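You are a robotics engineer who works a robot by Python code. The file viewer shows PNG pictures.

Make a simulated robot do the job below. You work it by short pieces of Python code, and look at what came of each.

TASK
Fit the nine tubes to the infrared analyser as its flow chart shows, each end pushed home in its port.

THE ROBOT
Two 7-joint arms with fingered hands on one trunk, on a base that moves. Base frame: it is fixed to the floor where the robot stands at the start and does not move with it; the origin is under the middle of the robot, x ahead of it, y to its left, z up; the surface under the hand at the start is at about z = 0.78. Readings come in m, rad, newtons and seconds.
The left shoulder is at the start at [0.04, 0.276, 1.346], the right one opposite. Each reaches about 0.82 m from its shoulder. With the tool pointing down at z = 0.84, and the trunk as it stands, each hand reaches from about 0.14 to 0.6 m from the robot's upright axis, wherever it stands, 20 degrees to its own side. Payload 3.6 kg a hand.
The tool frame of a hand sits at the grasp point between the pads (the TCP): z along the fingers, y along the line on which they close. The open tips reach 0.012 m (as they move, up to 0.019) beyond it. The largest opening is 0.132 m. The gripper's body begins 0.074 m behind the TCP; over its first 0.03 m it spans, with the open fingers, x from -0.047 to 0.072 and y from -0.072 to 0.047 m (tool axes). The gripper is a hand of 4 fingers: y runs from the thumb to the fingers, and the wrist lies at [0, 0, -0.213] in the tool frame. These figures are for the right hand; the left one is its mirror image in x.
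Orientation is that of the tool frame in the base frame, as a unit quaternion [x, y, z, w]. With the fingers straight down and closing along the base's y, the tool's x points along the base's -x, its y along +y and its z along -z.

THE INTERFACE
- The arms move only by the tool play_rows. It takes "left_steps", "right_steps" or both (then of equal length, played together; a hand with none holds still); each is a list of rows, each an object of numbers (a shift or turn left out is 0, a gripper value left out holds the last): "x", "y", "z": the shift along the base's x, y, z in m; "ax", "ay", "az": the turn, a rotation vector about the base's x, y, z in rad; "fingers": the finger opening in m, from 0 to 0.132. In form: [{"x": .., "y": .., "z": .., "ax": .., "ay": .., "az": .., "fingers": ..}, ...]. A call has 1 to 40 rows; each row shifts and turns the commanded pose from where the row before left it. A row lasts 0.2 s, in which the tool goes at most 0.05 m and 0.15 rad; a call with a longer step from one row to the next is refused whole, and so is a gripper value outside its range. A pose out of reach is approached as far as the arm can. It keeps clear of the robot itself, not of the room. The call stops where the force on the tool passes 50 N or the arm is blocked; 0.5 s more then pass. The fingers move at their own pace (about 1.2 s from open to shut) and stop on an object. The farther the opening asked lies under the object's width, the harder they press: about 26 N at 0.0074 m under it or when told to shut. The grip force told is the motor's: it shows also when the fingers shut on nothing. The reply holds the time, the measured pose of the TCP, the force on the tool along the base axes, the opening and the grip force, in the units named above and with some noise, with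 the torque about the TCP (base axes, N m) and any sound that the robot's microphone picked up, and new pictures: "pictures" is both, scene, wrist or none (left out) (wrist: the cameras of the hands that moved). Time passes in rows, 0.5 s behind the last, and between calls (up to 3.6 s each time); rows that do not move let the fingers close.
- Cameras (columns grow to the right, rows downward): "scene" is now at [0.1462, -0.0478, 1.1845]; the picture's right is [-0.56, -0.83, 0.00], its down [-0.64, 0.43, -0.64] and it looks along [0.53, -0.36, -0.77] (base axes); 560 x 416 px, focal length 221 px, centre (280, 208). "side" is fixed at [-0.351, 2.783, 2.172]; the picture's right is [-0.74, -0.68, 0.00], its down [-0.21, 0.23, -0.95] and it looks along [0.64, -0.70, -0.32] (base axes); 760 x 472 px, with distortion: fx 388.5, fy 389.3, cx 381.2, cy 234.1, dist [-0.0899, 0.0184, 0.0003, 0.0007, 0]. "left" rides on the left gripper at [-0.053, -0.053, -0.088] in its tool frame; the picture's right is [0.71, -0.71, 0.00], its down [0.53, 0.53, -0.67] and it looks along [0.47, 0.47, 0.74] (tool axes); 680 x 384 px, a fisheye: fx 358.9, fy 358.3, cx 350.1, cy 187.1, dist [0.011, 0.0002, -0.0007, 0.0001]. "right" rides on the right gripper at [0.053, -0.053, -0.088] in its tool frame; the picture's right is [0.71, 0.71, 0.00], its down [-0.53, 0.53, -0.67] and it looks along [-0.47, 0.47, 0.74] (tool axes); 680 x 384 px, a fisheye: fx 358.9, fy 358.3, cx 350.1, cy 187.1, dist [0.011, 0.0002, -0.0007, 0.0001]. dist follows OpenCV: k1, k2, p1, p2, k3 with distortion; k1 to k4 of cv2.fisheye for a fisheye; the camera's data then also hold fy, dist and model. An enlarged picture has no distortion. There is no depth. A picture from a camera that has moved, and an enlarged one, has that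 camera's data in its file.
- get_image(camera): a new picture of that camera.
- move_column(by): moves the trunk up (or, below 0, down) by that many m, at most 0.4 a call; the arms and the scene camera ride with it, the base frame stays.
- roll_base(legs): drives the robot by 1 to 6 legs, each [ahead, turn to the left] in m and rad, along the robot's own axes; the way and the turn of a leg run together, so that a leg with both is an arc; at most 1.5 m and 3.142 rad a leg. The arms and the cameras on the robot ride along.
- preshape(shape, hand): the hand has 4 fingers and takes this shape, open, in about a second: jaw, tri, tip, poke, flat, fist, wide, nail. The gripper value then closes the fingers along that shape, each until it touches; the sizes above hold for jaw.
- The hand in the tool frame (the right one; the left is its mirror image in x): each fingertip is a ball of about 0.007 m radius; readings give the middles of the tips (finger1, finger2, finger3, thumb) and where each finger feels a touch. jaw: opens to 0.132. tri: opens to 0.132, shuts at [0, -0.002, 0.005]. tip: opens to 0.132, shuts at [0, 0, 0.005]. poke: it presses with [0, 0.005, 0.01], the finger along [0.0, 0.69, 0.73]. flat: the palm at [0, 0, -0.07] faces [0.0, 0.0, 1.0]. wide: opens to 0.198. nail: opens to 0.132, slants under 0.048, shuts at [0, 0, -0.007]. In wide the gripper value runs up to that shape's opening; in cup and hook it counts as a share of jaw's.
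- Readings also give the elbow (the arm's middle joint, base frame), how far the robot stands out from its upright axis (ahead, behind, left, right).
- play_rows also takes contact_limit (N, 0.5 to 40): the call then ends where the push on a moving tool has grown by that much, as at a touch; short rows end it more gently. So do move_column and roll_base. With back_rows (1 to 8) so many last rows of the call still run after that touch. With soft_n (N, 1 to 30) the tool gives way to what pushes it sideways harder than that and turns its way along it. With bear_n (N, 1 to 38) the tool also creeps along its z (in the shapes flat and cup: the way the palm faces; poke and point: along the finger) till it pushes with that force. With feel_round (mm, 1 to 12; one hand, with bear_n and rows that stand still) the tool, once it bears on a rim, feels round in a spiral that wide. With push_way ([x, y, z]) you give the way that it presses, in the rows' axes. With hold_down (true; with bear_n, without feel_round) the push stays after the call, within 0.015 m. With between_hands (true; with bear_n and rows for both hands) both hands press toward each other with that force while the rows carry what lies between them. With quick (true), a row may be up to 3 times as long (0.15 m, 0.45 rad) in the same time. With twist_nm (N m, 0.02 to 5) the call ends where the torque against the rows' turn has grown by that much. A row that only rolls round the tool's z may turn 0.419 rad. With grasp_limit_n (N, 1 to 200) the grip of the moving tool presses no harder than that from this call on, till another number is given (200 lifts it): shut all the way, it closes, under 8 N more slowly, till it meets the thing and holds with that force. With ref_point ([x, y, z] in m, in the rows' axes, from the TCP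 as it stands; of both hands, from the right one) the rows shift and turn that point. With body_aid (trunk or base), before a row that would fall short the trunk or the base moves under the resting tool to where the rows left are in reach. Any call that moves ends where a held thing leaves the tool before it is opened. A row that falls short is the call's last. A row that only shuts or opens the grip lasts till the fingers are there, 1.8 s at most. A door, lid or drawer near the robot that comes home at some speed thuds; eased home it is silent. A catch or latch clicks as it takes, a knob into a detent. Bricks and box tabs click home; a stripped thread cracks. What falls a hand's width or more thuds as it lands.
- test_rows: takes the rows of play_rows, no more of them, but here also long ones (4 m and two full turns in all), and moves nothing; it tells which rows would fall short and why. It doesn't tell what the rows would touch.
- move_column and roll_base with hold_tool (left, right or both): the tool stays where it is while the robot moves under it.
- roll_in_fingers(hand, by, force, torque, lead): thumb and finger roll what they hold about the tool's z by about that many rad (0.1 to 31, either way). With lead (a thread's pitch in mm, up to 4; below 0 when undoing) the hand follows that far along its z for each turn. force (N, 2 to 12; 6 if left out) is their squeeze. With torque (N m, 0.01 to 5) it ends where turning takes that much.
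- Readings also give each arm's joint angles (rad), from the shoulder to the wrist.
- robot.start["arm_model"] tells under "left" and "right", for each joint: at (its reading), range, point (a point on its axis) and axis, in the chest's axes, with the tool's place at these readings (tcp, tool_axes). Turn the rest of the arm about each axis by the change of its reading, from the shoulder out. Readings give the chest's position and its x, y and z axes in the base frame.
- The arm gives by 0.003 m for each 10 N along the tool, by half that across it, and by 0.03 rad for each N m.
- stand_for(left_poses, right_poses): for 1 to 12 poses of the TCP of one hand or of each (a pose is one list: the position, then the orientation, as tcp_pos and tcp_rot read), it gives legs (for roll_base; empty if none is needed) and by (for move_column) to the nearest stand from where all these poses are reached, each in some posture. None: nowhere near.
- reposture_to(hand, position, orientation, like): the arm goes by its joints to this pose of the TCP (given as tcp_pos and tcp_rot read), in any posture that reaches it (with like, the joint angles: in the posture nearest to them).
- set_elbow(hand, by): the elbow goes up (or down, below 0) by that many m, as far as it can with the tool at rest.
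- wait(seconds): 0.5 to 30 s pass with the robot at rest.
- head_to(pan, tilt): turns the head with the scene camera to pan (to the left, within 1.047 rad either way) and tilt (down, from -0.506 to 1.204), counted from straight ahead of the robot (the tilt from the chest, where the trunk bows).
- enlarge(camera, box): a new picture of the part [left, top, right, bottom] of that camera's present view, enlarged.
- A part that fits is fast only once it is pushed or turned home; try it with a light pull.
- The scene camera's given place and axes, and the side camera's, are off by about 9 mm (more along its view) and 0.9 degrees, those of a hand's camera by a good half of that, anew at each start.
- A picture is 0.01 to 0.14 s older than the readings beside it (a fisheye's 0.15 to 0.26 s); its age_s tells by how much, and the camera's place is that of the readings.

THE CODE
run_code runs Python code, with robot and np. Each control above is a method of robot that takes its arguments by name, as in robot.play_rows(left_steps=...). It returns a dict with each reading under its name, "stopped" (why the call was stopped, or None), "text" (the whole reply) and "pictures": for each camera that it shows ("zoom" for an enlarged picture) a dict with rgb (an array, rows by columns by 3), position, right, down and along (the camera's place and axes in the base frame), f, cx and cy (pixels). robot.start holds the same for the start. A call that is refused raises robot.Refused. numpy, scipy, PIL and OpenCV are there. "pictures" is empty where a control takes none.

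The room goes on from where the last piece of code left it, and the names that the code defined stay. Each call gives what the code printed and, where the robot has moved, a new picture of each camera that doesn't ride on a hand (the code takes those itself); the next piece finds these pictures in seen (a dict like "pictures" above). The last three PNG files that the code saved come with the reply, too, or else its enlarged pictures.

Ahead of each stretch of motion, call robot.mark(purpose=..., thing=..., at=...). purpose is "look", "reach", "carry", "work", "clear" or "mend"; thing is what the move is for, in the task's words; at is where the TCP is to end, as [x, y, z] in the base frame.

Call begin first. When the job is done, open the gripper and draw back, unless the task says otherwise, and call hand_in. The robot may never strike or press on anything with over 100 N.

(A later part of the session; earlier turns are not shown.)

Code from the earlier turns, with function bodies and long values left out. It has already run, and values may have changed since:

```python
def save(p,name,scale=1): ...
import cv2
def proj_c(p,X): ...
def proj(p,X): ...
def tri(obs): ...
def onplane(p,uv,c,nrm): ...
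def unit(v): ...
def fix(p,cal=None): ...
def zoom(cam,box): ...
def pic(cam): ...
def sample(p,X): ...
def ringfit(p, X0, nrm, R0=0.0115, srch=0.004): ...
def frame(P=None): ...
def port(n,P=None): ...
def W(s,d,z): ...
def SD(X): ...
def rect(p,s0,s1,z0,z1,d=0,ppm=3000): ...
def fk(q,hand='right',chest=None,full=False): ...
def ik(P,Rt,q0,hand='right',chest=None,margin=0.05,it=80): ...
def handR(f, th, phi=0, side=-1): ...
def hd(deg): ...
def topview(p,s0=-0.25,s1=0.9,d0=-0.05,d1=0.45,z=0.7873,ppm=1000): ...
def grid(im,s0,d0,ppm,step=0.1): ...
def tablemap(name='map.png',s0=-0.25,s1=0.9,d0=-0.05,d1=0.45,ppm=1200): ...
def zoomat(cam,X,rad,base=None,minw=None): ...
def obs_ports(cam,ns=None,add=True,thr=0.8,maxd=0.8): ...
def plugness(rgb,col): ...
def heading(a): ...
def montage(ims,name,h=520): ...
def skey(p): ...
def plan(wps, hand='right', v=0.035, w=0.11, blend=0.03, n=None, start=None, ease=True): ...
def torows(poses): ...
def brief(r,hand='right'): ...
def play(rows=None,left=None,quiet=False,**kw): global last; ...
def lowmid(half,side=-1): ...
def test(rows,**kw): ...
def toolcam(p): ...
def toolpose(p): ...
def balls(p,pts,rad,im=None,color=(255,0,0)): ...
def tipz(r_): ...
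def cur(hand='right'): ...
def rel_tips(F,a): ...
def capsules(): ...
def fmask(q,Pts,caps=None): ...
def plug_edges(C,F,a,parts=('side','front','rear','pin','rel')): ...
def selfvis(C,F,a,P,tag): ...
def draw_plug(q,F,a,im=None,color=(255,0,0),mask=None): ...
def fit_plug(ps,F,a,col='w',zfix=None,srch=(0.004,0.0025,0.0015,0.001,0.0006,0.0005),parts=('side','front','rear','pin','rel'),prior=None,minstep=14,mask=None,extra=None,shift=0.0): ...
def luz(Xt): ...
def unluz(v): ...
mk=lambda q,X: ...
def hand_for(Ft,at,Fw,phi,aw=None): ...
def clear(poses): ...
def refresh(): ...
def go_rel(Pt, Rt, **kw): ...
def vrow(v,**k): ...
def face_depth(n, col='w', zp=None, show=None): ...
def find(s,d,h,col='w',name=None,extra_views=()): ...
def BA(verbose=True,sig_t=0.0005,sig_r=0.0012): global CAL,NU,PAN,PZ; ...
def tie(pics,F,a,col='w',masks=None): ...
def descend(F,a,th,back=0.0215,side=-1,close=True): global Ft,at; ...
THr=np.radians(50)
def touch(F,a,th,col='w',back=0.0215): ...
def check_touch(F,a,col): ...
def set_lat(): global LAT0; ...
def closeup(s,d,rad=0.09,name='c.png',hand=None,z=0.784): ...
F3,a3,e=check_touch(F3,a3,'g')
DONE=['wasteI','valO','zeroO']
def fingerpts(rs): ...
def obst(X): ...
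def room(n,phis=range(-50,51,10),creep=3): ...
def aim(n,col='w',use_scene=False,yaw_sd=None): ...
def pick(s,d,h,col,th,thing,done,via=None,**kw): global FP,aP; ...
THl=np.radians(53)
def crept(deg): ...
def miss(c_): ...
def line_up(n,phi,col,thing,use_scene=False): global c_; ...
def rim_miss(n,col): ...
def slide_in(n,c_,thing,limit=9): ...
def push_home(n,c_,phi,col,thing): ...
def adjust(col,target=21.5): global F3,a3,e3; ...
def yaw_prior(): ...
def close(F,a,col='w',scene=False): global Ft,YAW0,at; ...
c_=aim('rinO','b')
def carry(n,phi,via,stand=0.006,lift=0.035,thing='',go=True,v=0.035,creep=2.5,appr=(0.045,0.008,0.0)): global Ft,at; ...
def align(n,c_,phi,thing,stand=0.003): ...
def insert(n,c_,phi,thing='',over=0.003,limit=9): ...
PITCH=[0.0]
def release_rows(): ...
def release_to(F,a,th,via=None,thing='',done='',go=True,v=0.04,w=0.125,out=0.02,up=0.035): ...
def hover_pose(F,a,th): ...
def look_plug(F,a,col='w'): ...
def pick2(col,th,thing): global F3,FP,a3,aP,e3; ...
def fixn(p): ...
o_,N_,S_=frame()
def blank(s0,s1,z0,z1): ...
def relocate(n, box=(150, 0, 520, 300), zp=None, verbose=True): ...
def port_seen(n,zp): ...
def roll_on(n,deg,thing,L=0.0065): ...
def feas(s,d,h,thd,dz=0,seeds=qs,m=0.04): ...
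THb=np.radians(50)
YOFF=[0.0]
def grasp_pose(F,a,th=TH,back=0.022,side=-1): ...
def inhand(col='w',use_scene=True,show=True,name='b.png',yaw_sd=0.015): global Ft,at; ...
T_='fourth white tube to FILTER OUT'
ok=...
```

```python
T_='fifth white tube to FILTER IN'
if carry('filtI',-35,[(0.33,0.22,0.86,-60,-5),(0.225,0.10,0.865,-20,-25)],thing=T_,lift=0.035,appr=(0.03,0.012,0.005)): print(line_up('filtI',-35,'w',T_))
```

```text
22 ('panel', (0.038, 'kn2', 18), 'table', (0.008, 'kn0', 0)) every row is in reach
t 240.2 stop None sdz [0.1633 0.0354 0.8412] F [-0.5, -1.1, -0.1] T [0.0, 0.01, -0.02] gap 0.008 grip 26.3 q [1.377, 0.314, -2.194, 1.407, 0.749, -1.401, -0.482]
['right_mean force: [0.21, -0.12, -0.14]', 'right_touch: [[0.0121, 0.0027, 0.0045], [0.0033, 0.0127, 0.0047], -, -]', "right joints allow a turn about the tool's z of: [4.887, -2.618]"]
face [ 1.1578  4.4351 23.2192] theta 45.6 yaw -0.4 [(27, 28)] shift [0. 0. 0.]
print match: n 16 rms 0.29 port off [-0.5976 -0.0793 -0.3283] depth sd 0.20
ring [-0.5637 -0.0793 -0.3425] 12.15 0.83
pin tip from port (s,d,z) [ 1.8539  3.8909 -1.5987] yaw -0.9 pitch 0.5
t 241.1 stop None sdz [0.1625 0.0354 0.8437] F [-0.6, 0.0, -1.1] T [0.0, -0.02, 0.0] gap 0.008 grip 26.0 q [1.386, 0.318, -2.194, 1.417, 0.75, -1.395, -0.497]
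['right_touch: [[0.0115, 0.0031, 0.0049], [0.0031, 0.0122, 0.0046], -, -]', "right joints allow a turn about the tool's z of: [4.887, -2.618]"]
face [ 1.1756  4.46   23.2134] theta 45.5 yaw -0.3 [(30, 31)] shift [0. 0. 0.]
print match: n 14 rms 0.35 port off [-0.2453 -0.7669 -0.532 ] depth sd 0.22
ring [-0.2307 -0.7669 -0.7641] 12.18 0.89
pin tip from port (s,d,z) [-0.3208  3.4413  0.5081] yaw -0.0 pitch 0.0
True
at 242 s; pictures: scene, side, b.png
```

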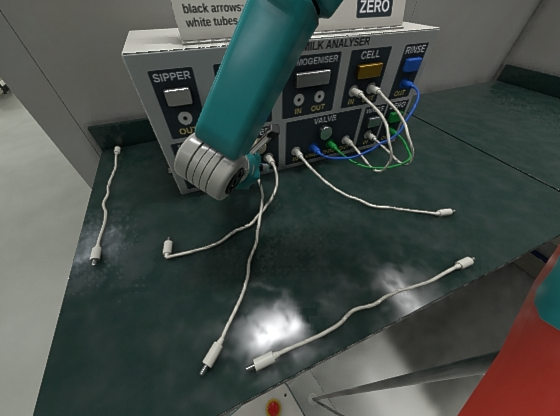

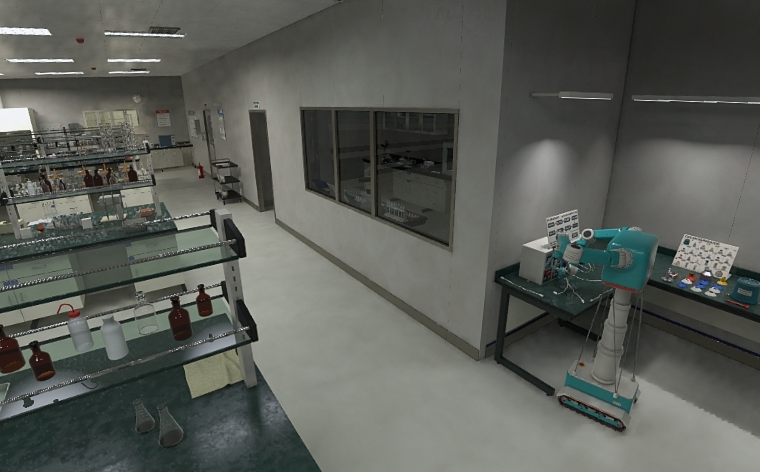

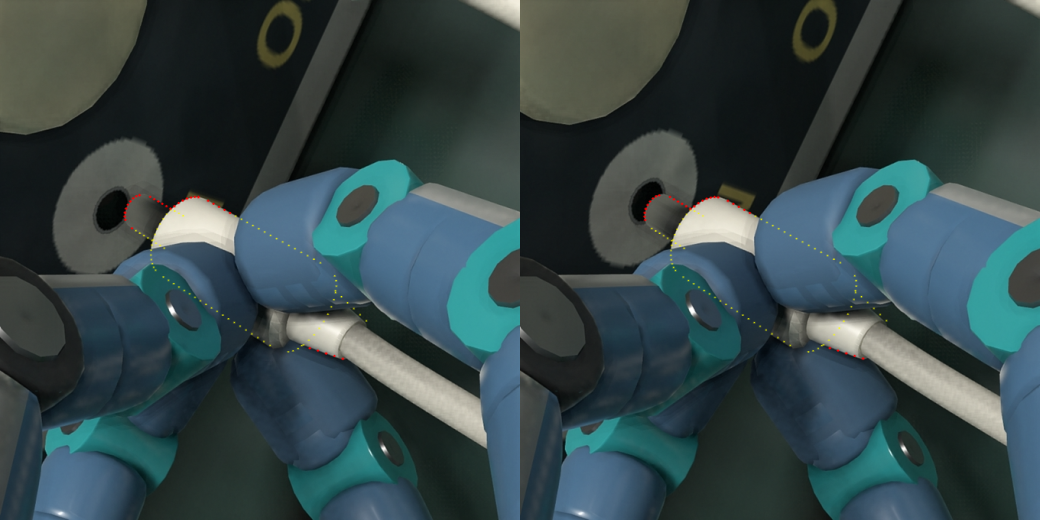

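```python
ok=push_home('filtI',c_,-35,'w','fifth white tube end into FILTER IN'); print(ok)
if ok: tablemap()
```

```text
t 244.6 stop None sdz [0.1622 0.0203 0.8409] F [-4.2, 1.5, -4.8] T [0.02, -0.01, -0.06] gap 0.008 grip 26.0 q [1.379, 0.318, -2.187, 1.354, 0.757, -1.353, -0.545]
['right_touch: [[0.0122, 0.0028, 0.0057], [0.0033, 0.0117, 0.0053], -, -]', "right joints allow a turn about the tool's z of: [4.887, -2.618]", 'heard: snap']
face from port (s,d,z) [-0.6646  0.5399 -1.3983] push 4.4
True
at 245 s; pictures: scene, side, a.png, map.png
```

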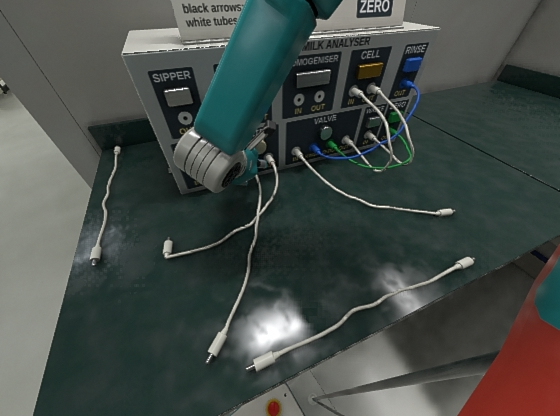

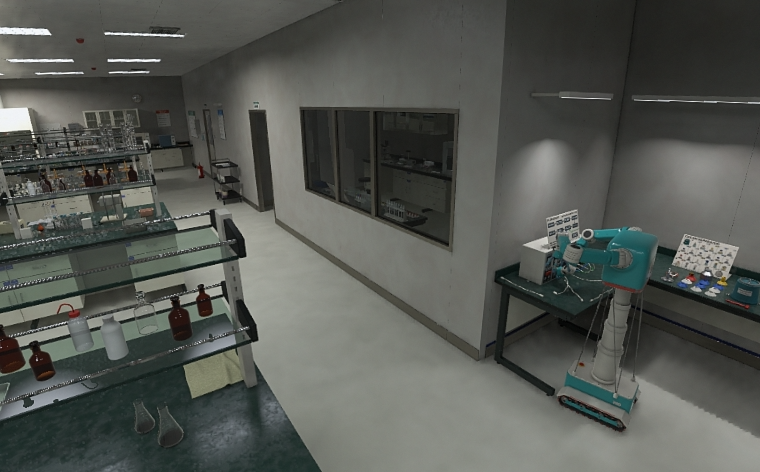

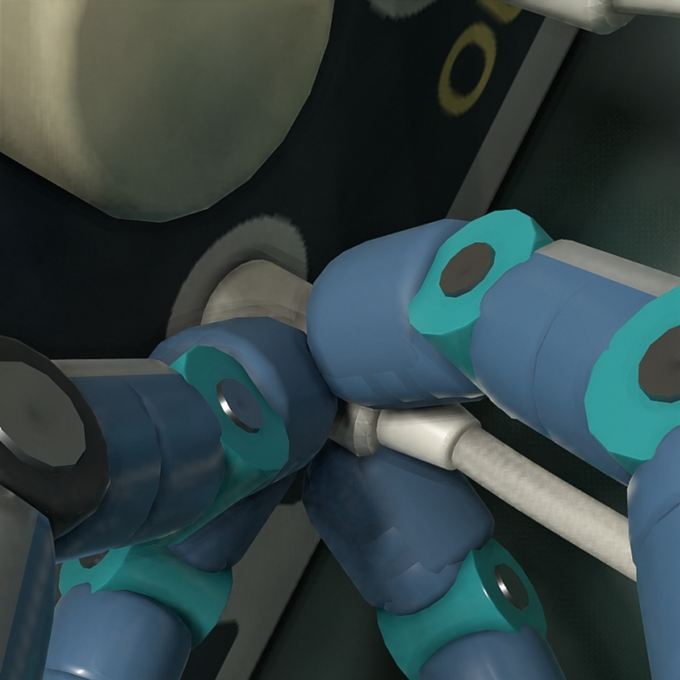

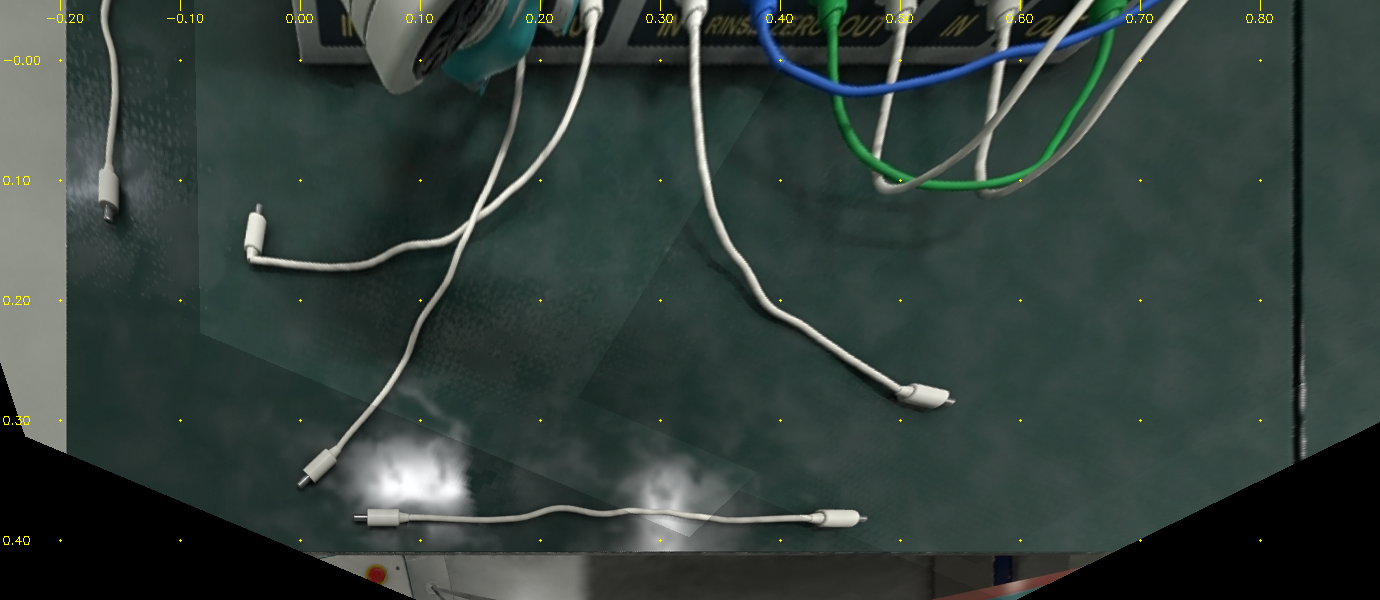

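```python
for s,d,h in[(0.33,0.32,-130),(0.30,0.33,-140),(0.35,0.3,-120)]: print(s,d,h,[(t,round(feas(s,d,h,t)[1],3)) for t in(53,48)],np.round(feas(s,d,h,50)[0],2))
ok=pick(0.057,0.381,90,'w',THl,'sixth white tube, first end','fifth white tube end in FILTER IN',via=[(W(0.12,0.22,0.89),handR(hd(35),THl),None)]); print(ok)
if ok:
    im0=cv2.imread('b.png')[...,::-1]
    F,a,ps=close(F3,a3,'w',True); montage([im0]+inhand.ims,'b.png'); room('heatO',range(-60,61,10))
```

```text
0.33 0.32 -130 [(53, np.float64(0.0)), (48, np.float64(0.0))] [ 0.76  0.72 -1.5   1.6   1.35 -1.82  1.27]
0.3 0.33 -140 [(53, np.float64(0.0)), (48, np.float64(0.0))] [ 0.73  0.69 -1.43  1.54  1.43 -1.81  1.38]
0.35 0.3 -120 [(53, np.float64(0.0)), (48, np.float64(0.0))] [ 0.8   0.73 -1.58  1.62  1.27 -1.83  1.16]
plug at [0.0562 0.3809 0.7864] heading 89.8 [(81, 96)]
22 ('panel', (0.03, 'kn3', 0), 'table', (0.025, 'kn0', 18)) every row is in reach
t 246.0 stop None sdz [0.1592 0.0349 0.8495] F [-0.2, -0.1, 0.7] T [0.04, 0.0, -0.01] gap 0.0291 grip 0.0 q [1.395, 0.321, -2.18, 1.426, 0.756, -1.407, -0.506]
["right joints allow a turn about the tool's z of: [4.887, -2.618]"]
t 250.6 stop None sdz [0.0945 0.3808 0.8186] F [0.1, -0.1, -0.4] T [0.04, 0.03, 0.04] gap 0.0289 grip 0.1 q [0.941, 0.792, -2.211, 2.112, -0.906, -0.604, -0.627]
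["right joints allow a turn about the tool's z of: [6.283, -2.618]"]
[[0.0214, -0.0005, 0.0044], [-0.0004, 0.0215, 0.0052], [-0.0207, -0.0004, 0.0049], [0.0, -0.0211, 0.0044]]
hand cam: diff [-0.7177 -1.658   1.3071] heading 88.6 (was 89.8) [(56, 56)]
t 252.6 stop stopped in row 6 (right hand): the force on the tool changed by as much as was asked; the commanded pose now lies on the row's line, as far along as the tool got sdz [0.0753 0.3809 0.8034] F [1.0, 0.3, 1.1] T [-0.04, 0.01, -0.03] gap 0.0285 grip 0.1 q [0.911, 0.724, -2.175, 2.037, -0.881, -0.593, -0.614]
['right_touch: [[0.0379, 0.0037, -0.0032], [0.0047, 0.0381, -0.0035], -, -]', "right joints allow a turn about the tool's z of: [6.283, -2.793]", "stopped in row 6 (right hand): the force on the tool changed by as much as was asked; the commanded pose now lies on the row's line, as far along as the tool got"]
face from pinch (along,left,up) [21.4951  0.4769 -2.7651] yaw 0.6 [(52, 54)] tcp z 0.8035
True
t 254.7 stop None sdz [0.0752 0.3811 0.8032] F [1.0, 0.1, 1.3] T [-0.04, -0.03, 0.01] gap 0.0085 grip 26.3 q [0.911, 0.724, -2.175, 2.037, -0.881, -0.593, -0.614]
['right_mean force: [0.09, -0.03, 0.22]', 'right_touch: [[0.0132, 0.0026, 0.0059], [0.0031, 0.0114, 0.0062], -, -]', "right joints allow a turn about the tool's z of: [6.283, -2.793]"]
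[[0.0152, -0.0003, 0.0032], [0.0001, 0.0138, 0.0045], [-0.0068, -0.0005, 0.0053], [0.0, -0.002, 0.0022]]
face [-0.4162  3.2735 23.2464] theta 51.5 yaw -1.1 [(37, 39), (47, 57)] shift [-1.3649 -0.4953 -0.2371]
heatO  -60   2.0 block   f3 |  -7.0 block   f3 |  -2.0 block   f3
heatO  -50   1.3 block   f3 |  -7.0 block   f3 |  -2.4 block   f3
heatO  -40   0.8 block   f3 |  -7.7 block   f3 |  -2.4 block   f3
heatO  -30   0.5 block   f3 |  -7.7 block   f3 |  -2.4 block   f3
heatO  -20   0.3 block   f3 |  -7.5 block   f3 |  -2.3 block   f3
heatO  -10  -0.7 block   f2 |  -5.1 block   f2 |  -0.0 block   f3
heatO    0  -1.6 block   f2 |  -6.3 block   f2 |  -0.3 block   f2
heatO   10  -2.1 block   f2 |  -6.4 block   f2 |  -1.3 block   f2
heatO   20  -2.2 block   f2 |  -7.5 block   f2 |  -1.8 block   f2
heatO   30  -2.2 block   f2 |  -7.6 block   f2 |  -1.8 block   f2
heatO   40  -2.1 block   f2 |  -7.6 block   f2 |  -1.8 block   f2
heatO   50  -0.0 block   f2 |  -6.6 block   f2 |  -1.8 block   f2
heatO   60  -5.0 table   f4 |  -6.1 filtI   f3 |  -5.8 filtI   f3
at 255 s; pictures: scene, side, b.png
```

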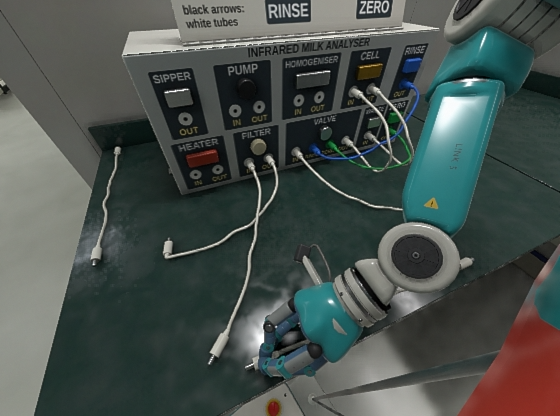

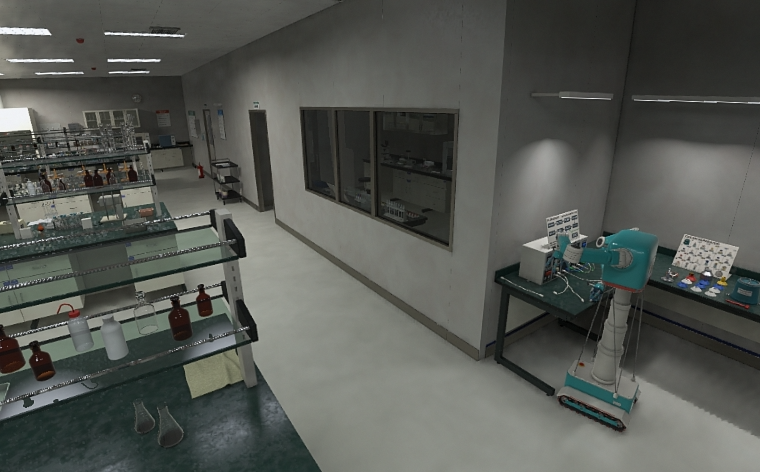

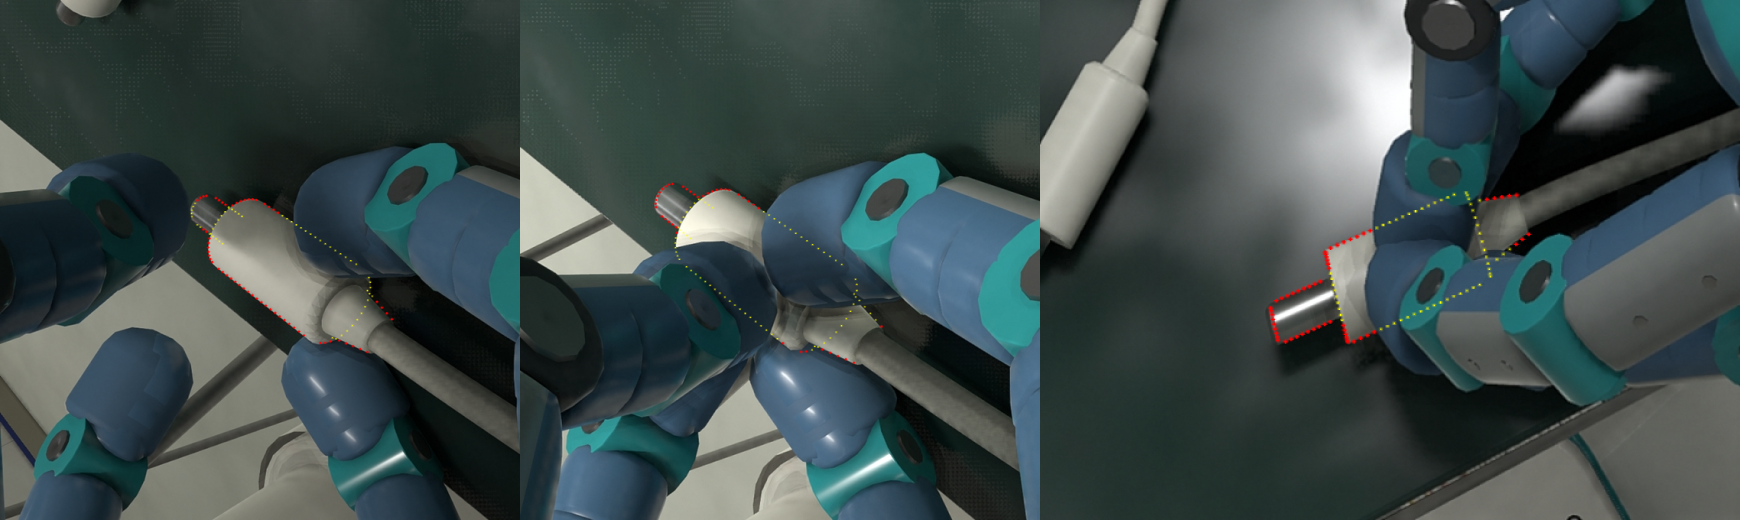

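```python
import inspect
print(DONE,PITCH,YOFF)
tablemap()
```

```text
['wasteI', 'valO', 'zeroO', 'valZ', 'valR', 'valI', 'rinO', 'cellO', 'cellI', 'filtO', 'filtI'] [0] [0]
at 255 s; pictures: map.png
```

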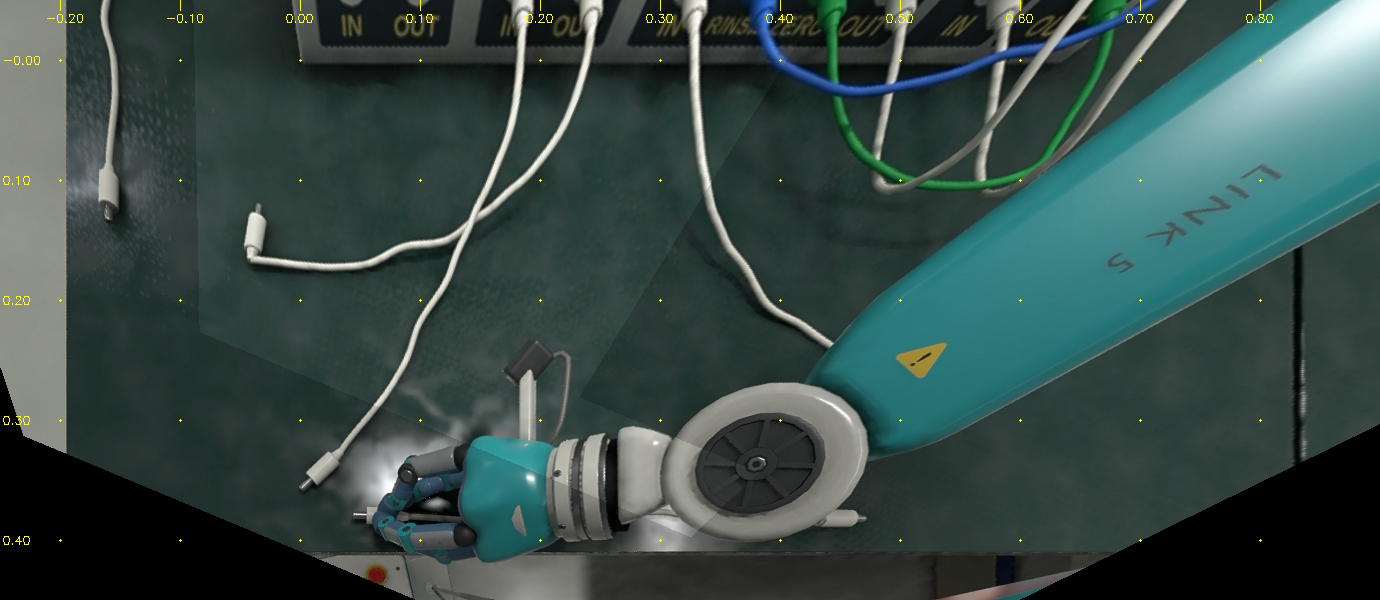

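```python
room('heatO',range(-70,41,10))
carry('heatO',-40,[(0.07,0.2,0.86,45,-10)],thing='white tube',appr=(0.04,0.012,0),go=False)
save(pic('scene')['rgb'],'a.png'); save(pic('right')['rgb'],'b.png')
```

```text
heatO  -70   3.3 block   f3 |  -5.9 block   f3 |  -1.0 block   f3
heatO  -60   2.0 block   f3 |  -7.0 block   f3 |  -2.0 block   f3
heatO  -50   1.3 block   f3 |  -7.0 block   f3 |  -2.4 block   f3
heatO  -40   0.8 block   f3 |  -7.7 block   f3 |  -2.4 block   f3
heatO  -30   0.5 block   f3 |  -7.7 block   f3 |  -2.4 block   f3
heatO  -20   0.3 block   f3 |  -7.5 block   f3 |  -2.3 block   f3
heatO  -10  -0.7 block   f2 |  -5.1 block   f2 |  -0.0 block   f3
heatO    0  -1.6 block   f2 |  -6.3 block   f2 |  -0.3 block   f2
heatO   10  -2.1 block   f2 |  -6.4 block   f2 |  -1.3 block   f2
heatO   20  -2.2 block   f2 |  -7.5 block   f2 |  -1.8 block   f2
heatO   30  -2.2 block   f2 |  -7.6 block   f2 |  -1.8 block   f2
heatO   40  -2.1 block   f2 |  -7.6 block   f2 |  -1.8 block   f2
23 ('panel', (0.04, 'kn3', 19), 'table', (0.009, 'kn0', 0)) every row is in reach
at 255 s; pictures: scene, side, a.png, b.png
```

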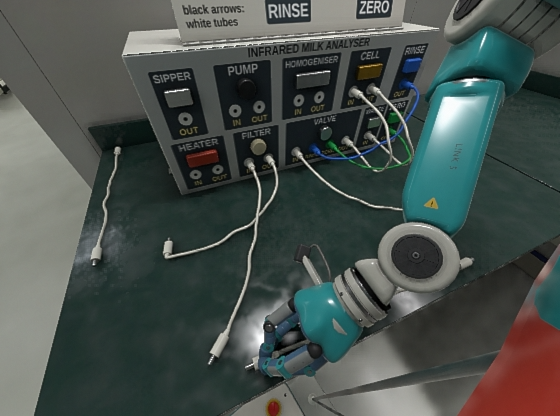

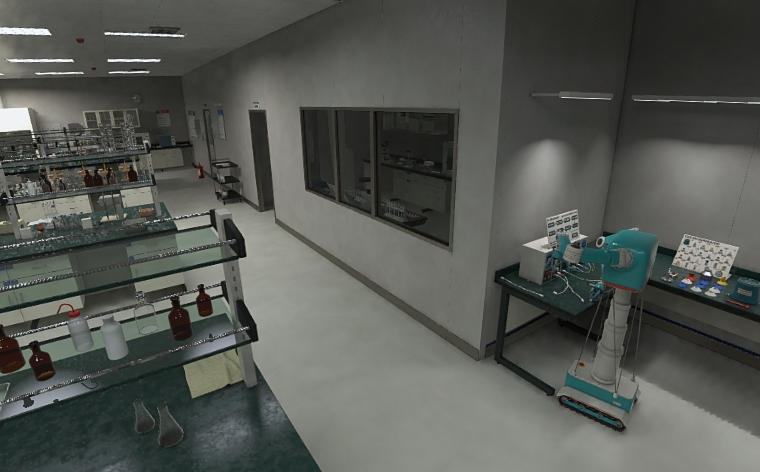

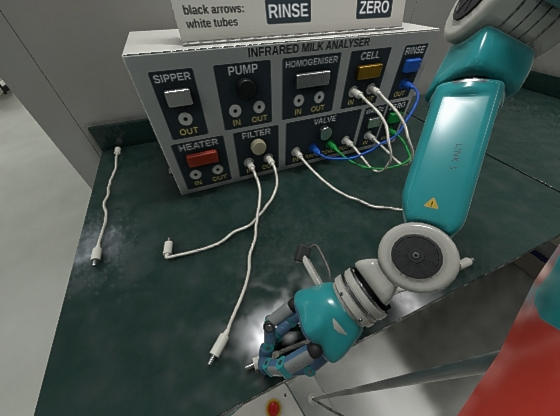

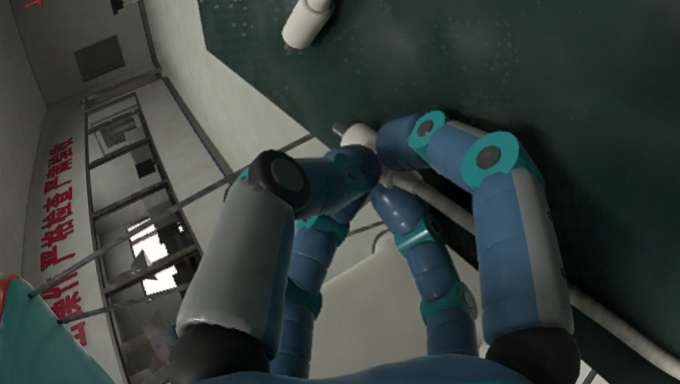

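```python
T_='white tube heater OUT to homogeniser IN'
if carry('heatO',-40,[(0.07,0.2,0.86,45,-10)],thing=T_,appr=(0.04,0.012,0)):
    line_up('heatO',-40,'w',T_)
```

```text
23 ('panel', (0.04, 'kn3', 19), 'table', (0.009, 'kn0', 0)) every row is in reach
t 259.8 stop None sdz [0.0881 0.0374 0.8397] F [0.0, 0.5, 0.6] T [0.02, -0.01, 0.01] gap 0.0081 grip 26.0 q [1.045, 0.188, -1.669, 1.126, 0.29, -1.628, -0.956]
['right_mean force: [-0.15, 0.05, -0.29]', 'right_touch: [[0.0129, 0.0035, 0.0057], [0.0035, 0.0119, 0.006], -, -]', "right joints allow a turn about the tool's z of: [4.538, -2.443]"]
face [-0.2335  4.0091 23.0011] theta 48.7 yaw -0.7 [(27, 34)] shift [0. 0. 0.]
print match: n 19 rms 0.19 port off [-0.9517  0.148   1.3703] depth sd 0.17
ring [-0.9597  0.148   1.3138] 12.17 0.92
pin tip from port (s,d,z) [ 1.9075  6.2594 -0.8783] yaw 0.4 pitch 0.0
t 260.9 stop None sdz [0.0862 0.0338 0.8404] F [0.9, -0.5, -1.0] T [0.03, -0.04, -0.01] gap 0.0081 grip 26.2 q [1.049, 0.176, -1.662, 1.098, 0.295, -1.623, -0.963]
['right_touch: [[0.013, 0.003, 0.0061], [0.003, 0.012, 0.0065], -, -]', "right joints allow a turn about the tool's z of: [4.538, -2.443]"]
face [-0.6416  4.1782 22.4778] theta 47.1 yaw -2.0 [(35, 39)] shift [0. 0. 0.]
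print match: n 18 rms 0.44 port off [ 0.0689 -0.0749  0.4999] depth sd 0.18
ring [-0.0018 -0.0749  0.3413] 12.18 0.88
pin tip from port (s,d,z) [-0.6919  3.2108  1.0886] yaw -0.1 pitch 2.1
at 261 s; pictures: scene, side, b.png
```

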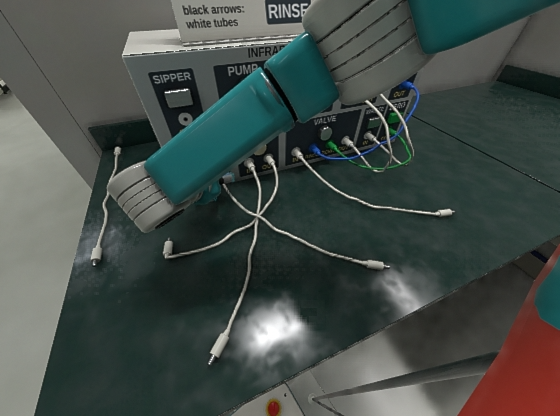

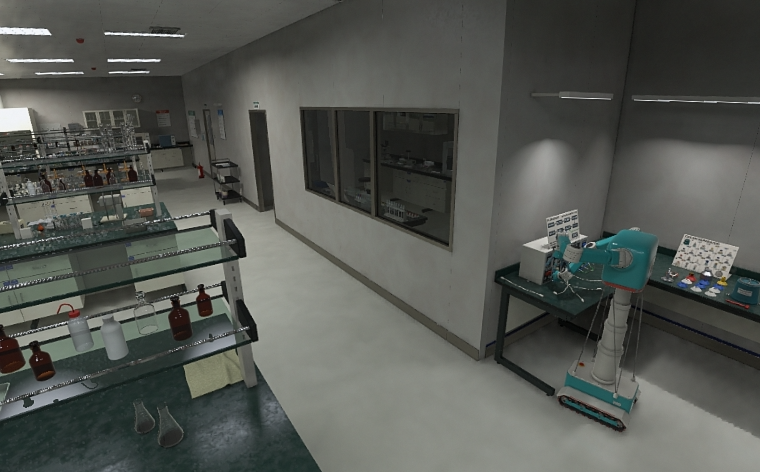

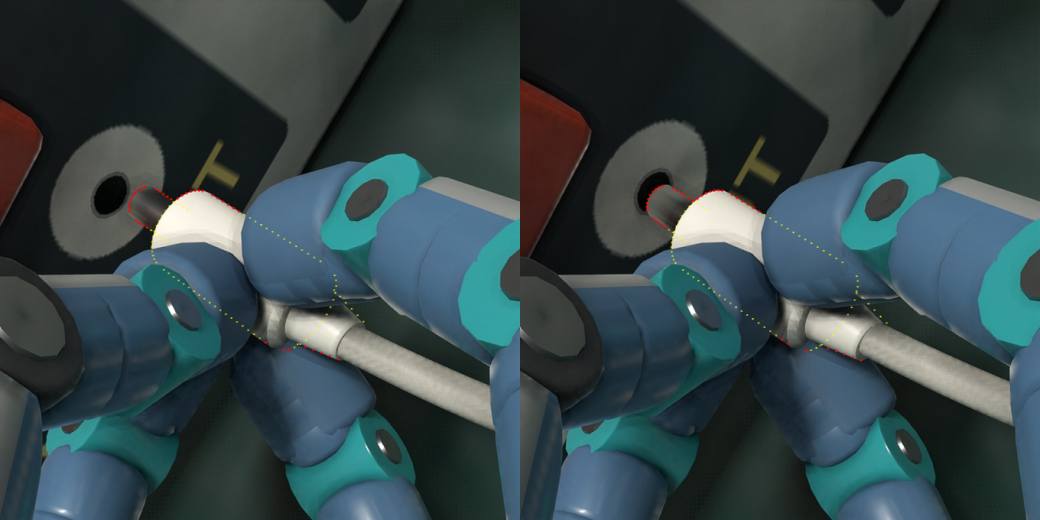

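```python
ok=push_home('heatO',c_,-40,'w',T_); print(ok); tablemap()
```

```text
t 263.2 stop None sdz [0.0864 0.02   0.8403] F [-6.2, 2.0, -1.3] T [0.0, 0.0, -0.07] gap 0.0082 grip 26.1 q [1.061, 0.178, -1.637, 1.044, 0.328, -1.562, -1.016]
['right_touch: [[0.0121, 0.0028, 0.0057], [0.0028, 0.0115, 0.0062], -, -]', "right joints allow a turn about the tool's z of: [4.538, -2.269]", 'heard: snap']
face from port (s,d,z) [-0.3451  0.2233 -0.9971] push 6.5
True
at 263 s; pictures: scene, side, a.png, map.png
```

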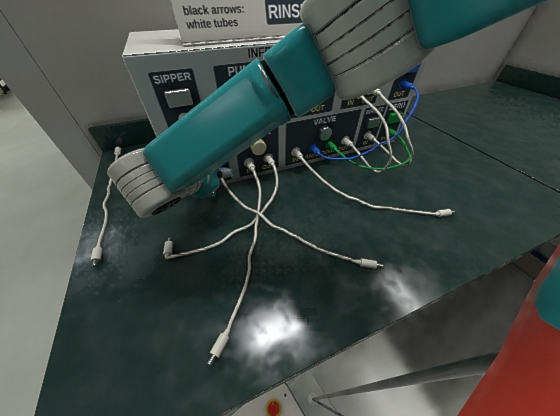

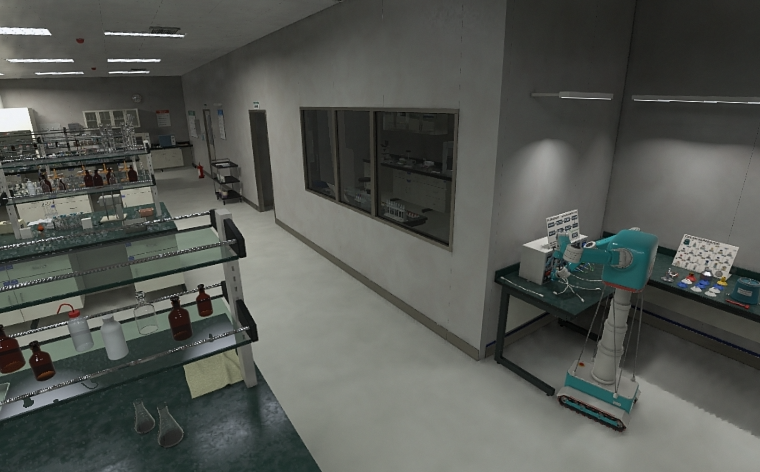

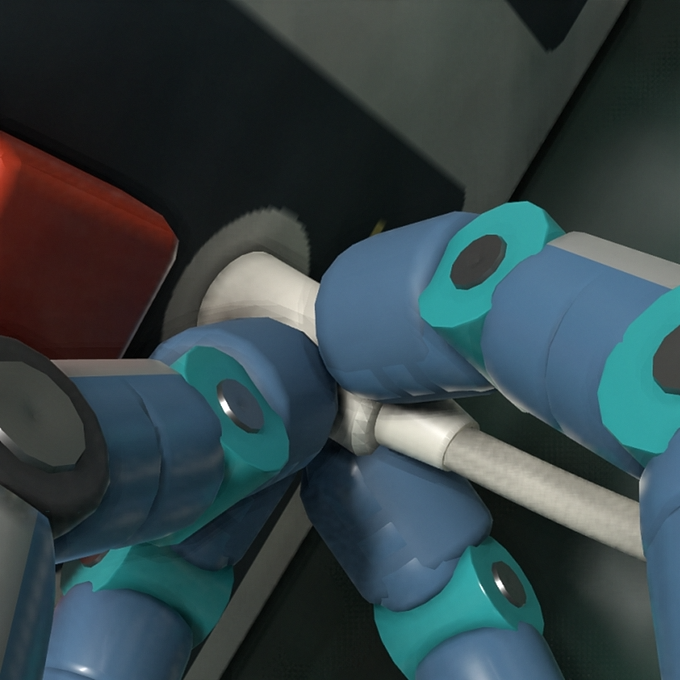

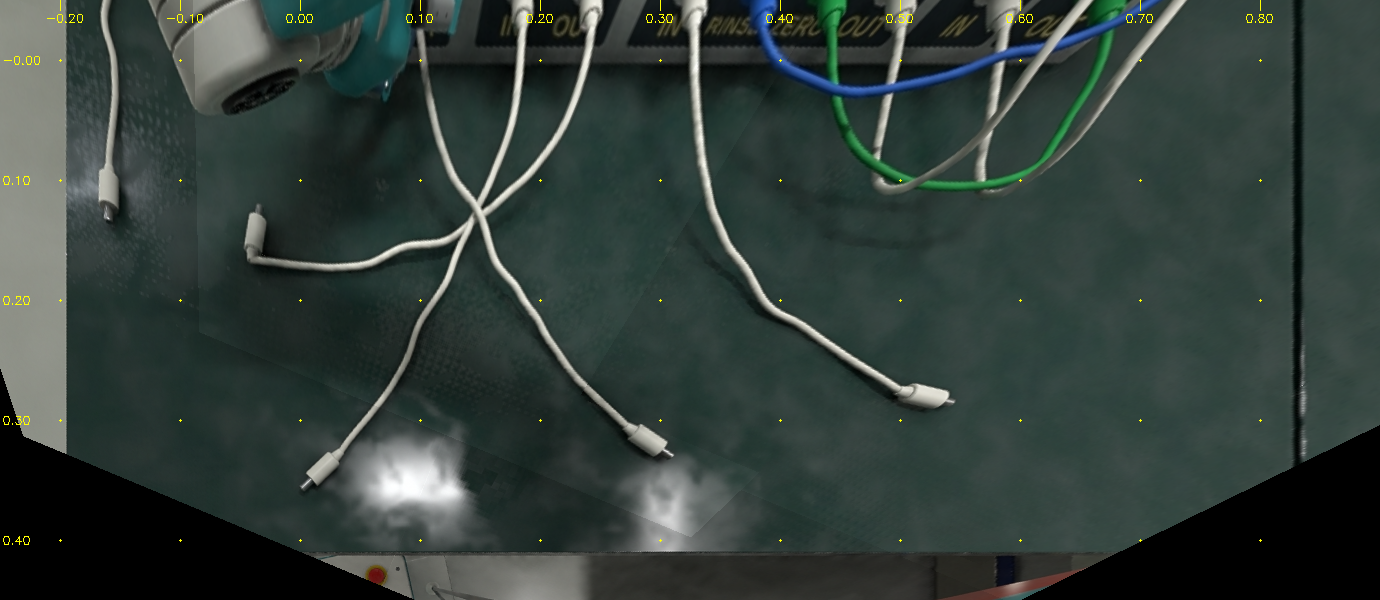

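```python
PITCH[0]=8
FE,aE=find(0.535,0.281,-104,'w',name='a.png')
print(feas(0.535,0.281,heading(aE),50), THr, THb, THl)
for th in (THr,):
    release_to(FE,aE,th,go=False,via=[(W(0.25,0.2,0.9),handR(hd(-45),THr,-0.2),None)])
```

```text
plug at [0.5322 0.2825 0.7864] heading -103.3 [(73, 82)]
(array([ 0.7935,  1.1157, -1.8175,  1.7651,  0.9449, -1.5563,  0.8388]), np.float64(2.2648003201545702e-05)) 0.8726646259971648 0.8726646259971648 0.9250245035569946
24 ('panel', (0.039, 'kn3', 0), 'table', (0.028, 'kn0', 20)) every row is in reach
at 263 s; pictures: scene, side, a.png
```

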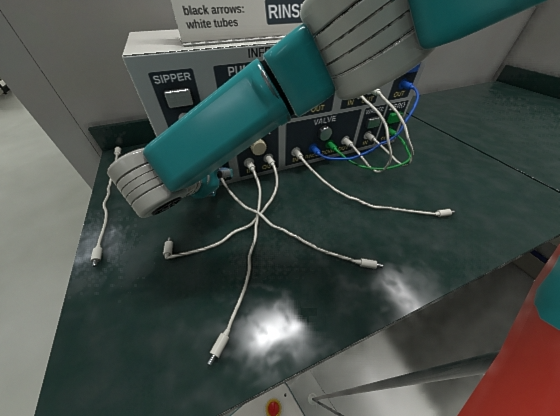

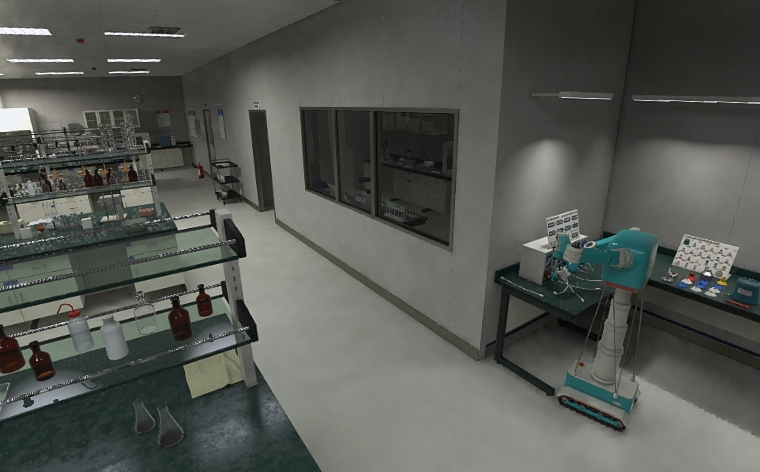

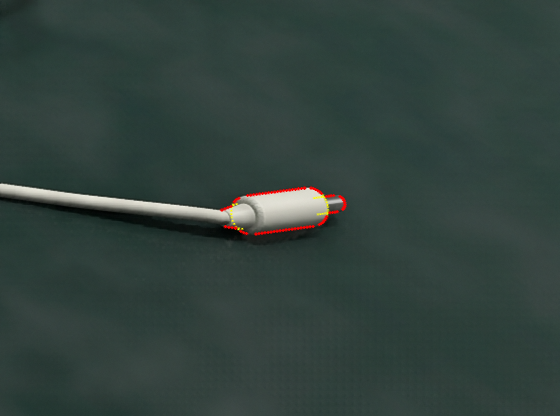

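```python
Tprev=T_; T_='white tube homogeniser OUT to valve IN'
ok=pick(0.5322,0.2825,-103.3,'w',THr,T_,Tprev,via=[(W(0.25,0.2,0.9),handR(hd(-45),THr,-0.2),None)]); print(ok)
```

```text
plug at [0.5322 0.2825 0.7864] heading -103.4 [(74, 82)]
24 ('panel', (0.039, 'kn3', 0), 'table', (0.028, 'kn0', 20)) every row is in reach
t 264.5 stop None sdz [0.084  0.0375 0.8471] F [-0.3, 0.5, -0.2] T [-0.02, -0.02, 0.0] gap 0.0309 grip 0.0 q [1.049, 0.22, -1.709, 1.201, 0.208, -1.627, -0.925]
["right joints allow a turn about the tool's z of: [4.538, -2.443]"]
t 269.2 stop None sdz [0.493  0.2744 0.817 ] F [-0.2, 0.3, -0.2] T [-0.02, 0.03, -0.02] gap 0.0303 grip 0.1 q [1.042, 1.059, -2.084, 1.848, 1.1, -1.489, 0.963]
["right joints allow a turn about the tool's z of: [2.443, -4.014]"]
[[0.0224, 0.0007, 0.0051], [-0.0001, 0.0212, 0.0051], [-0.0211, 0.0009, 0.0054], [0.0005, -0.0215, 0.0042]]
hand cam: diff [-5.5618  0.3841  1.0717] heading -104.0 (was -103.4) [(61, 62)]
t 271.0 stop stopped in row 6 (right hand): the force on the tool changed by as much as was asked; the commanded pose now lies on the row's line, as far along as the tool got sdz [0.5112 0.2782 0.8027] F [0.0, 0.7, 1.8] T [0.02, -0.01, 0.04] gap 0.0296 grip 0.2 q [1.0, 1.07, -2.089, 1.799, 1.066, -1.436, 0.944]
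['right_touch: [[0.0262, 0.0039, 0.0093], [0.0041, 0.0254, 0.0096], -, -]', "right joints allow a turn about the tool's z of: [2.269, -4.014]", "stopped in row 6 (right hand): the force on the tool changed by as much as was asked; the commanded pose now lies on the row's line, as far along as the tool got"]
face from pinch (along,left,up) [20.6182  0.479  -2.511 ] yaw 1.5 [(53, 56)] tcp z 0.8028
True
at 271 s; pictures: scene, side, b.png
```

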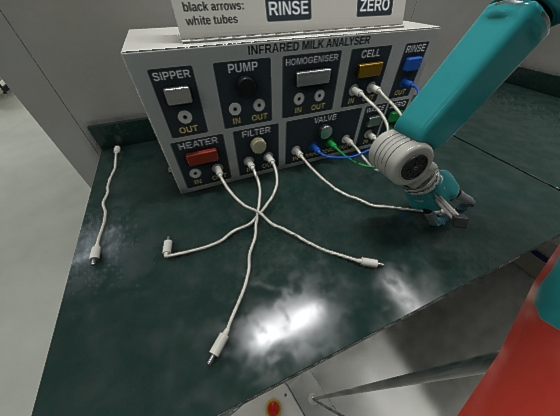

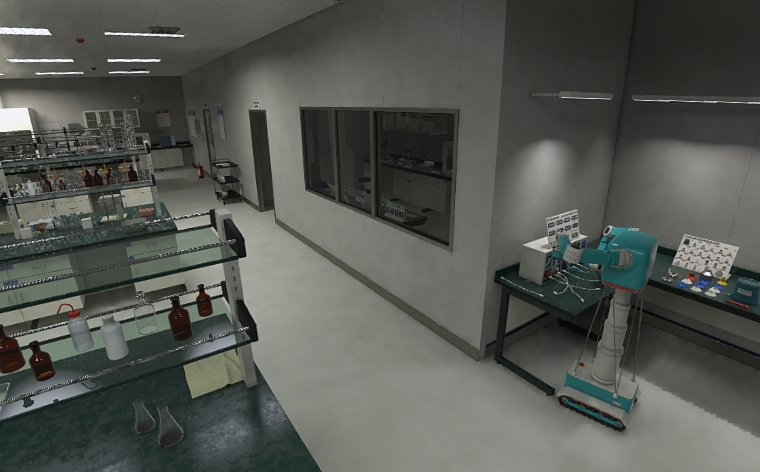

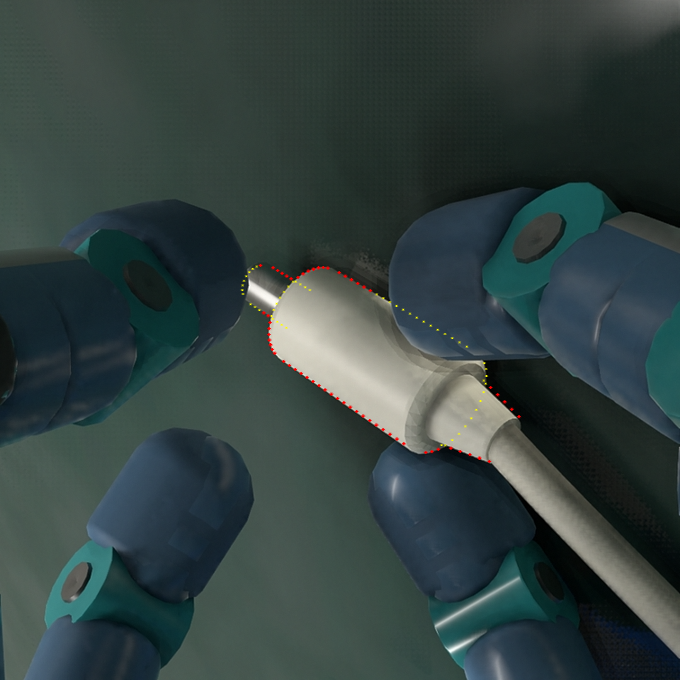

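```python
close(F3,a3,'w'); room('homO',range(-70,61,10))
carry('homO',-40,[(0.46,0.23,0.90,-55,-10),(0.38,0.14,0.96,-15,-30)],thing=T_,go=False)
```

```text
t 273.1 stop None sdz [0.5117 0.2782 0.8023] F [-0.1, -0.1, -0.9] T [-0.01, -0.02, -0.02] gap 0.0083 grip 25.7 q [1.0, 1.07, -2.089, 1.798, 1.066, -1.436, 0.944]
['right_mean force: [0.0, 0.1, 0.18]', 'right_touch: [[0.0134, 0.0034, 0.0049], [0.0033, 0.0117, 0.0048], -, -]', "right joints allow a turn about the tool's z of: [2.269, -4.014]"]
[[0.014, 0.0, 0.0042], [-0.0002, 0.0145, 0.0032], [-0.0053, 0.0, 0.0041], [0.0, -0.0024, 0.0031]]
face [ 0.3107  3.0802 22.5756] theta 49.3 yaw -1.2 [(31, 35)] shift [0. 0. 0.]
homO  -70   1.2 block   f3 |  -7.7 block   f3 |  -2.8 block   f3
homO  -60   0.1 block   f3 |  -7.7 block   f3 |  -3.6 block   f3
homO  -50  -0.6 block   f3 |  -7.7 block   f3 |  -4.0 block   f3
homO  -40  -1.0 block   f3 |  -7.7 block   f3 |  -4.0 block   f3
homO  -30  -1.2 block   f3 |  -7.7 block   f3 |  -4.0 block   f3
homO  -20  -1.6 block   f2 |  -7.7 block   f3 |  -3.9 block   f3
homO  -10  -2.5 block   f2 |  -7.3 block   f3 |  -3.1 block   f3
homO    0  -3.2 block   f2 |  -7.4 block   f2 |  -1.9 block   f2
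homO   10  -3.7 block   f2 |  -7.7 block   f2 |  -2.5 block   f2
homO   20  -3.8 block   f2 |  -7.7 block   f2 |  -3.2 block   f2
homO   30  -3.8 block   f2 |  -7.7 block   f2 |  -3.3 block   f2
homO   40  -3.6 block   f2 |  -7.7 block   f2 |  -3.3 block   f2
homO   50  -2.7 block   f2 |  -7.7 block   f2 |  -3.2 block   f2
homO   60   0.4 block   f2 |  -4.7 block   f2 |  -2.7 block   f2
26 ('panel', (0.037, 'kn3', 22), 'table', (0.011, 'kn0', 0)) every row is in reach
at 273 s; pictures: scene, side, b.png
```

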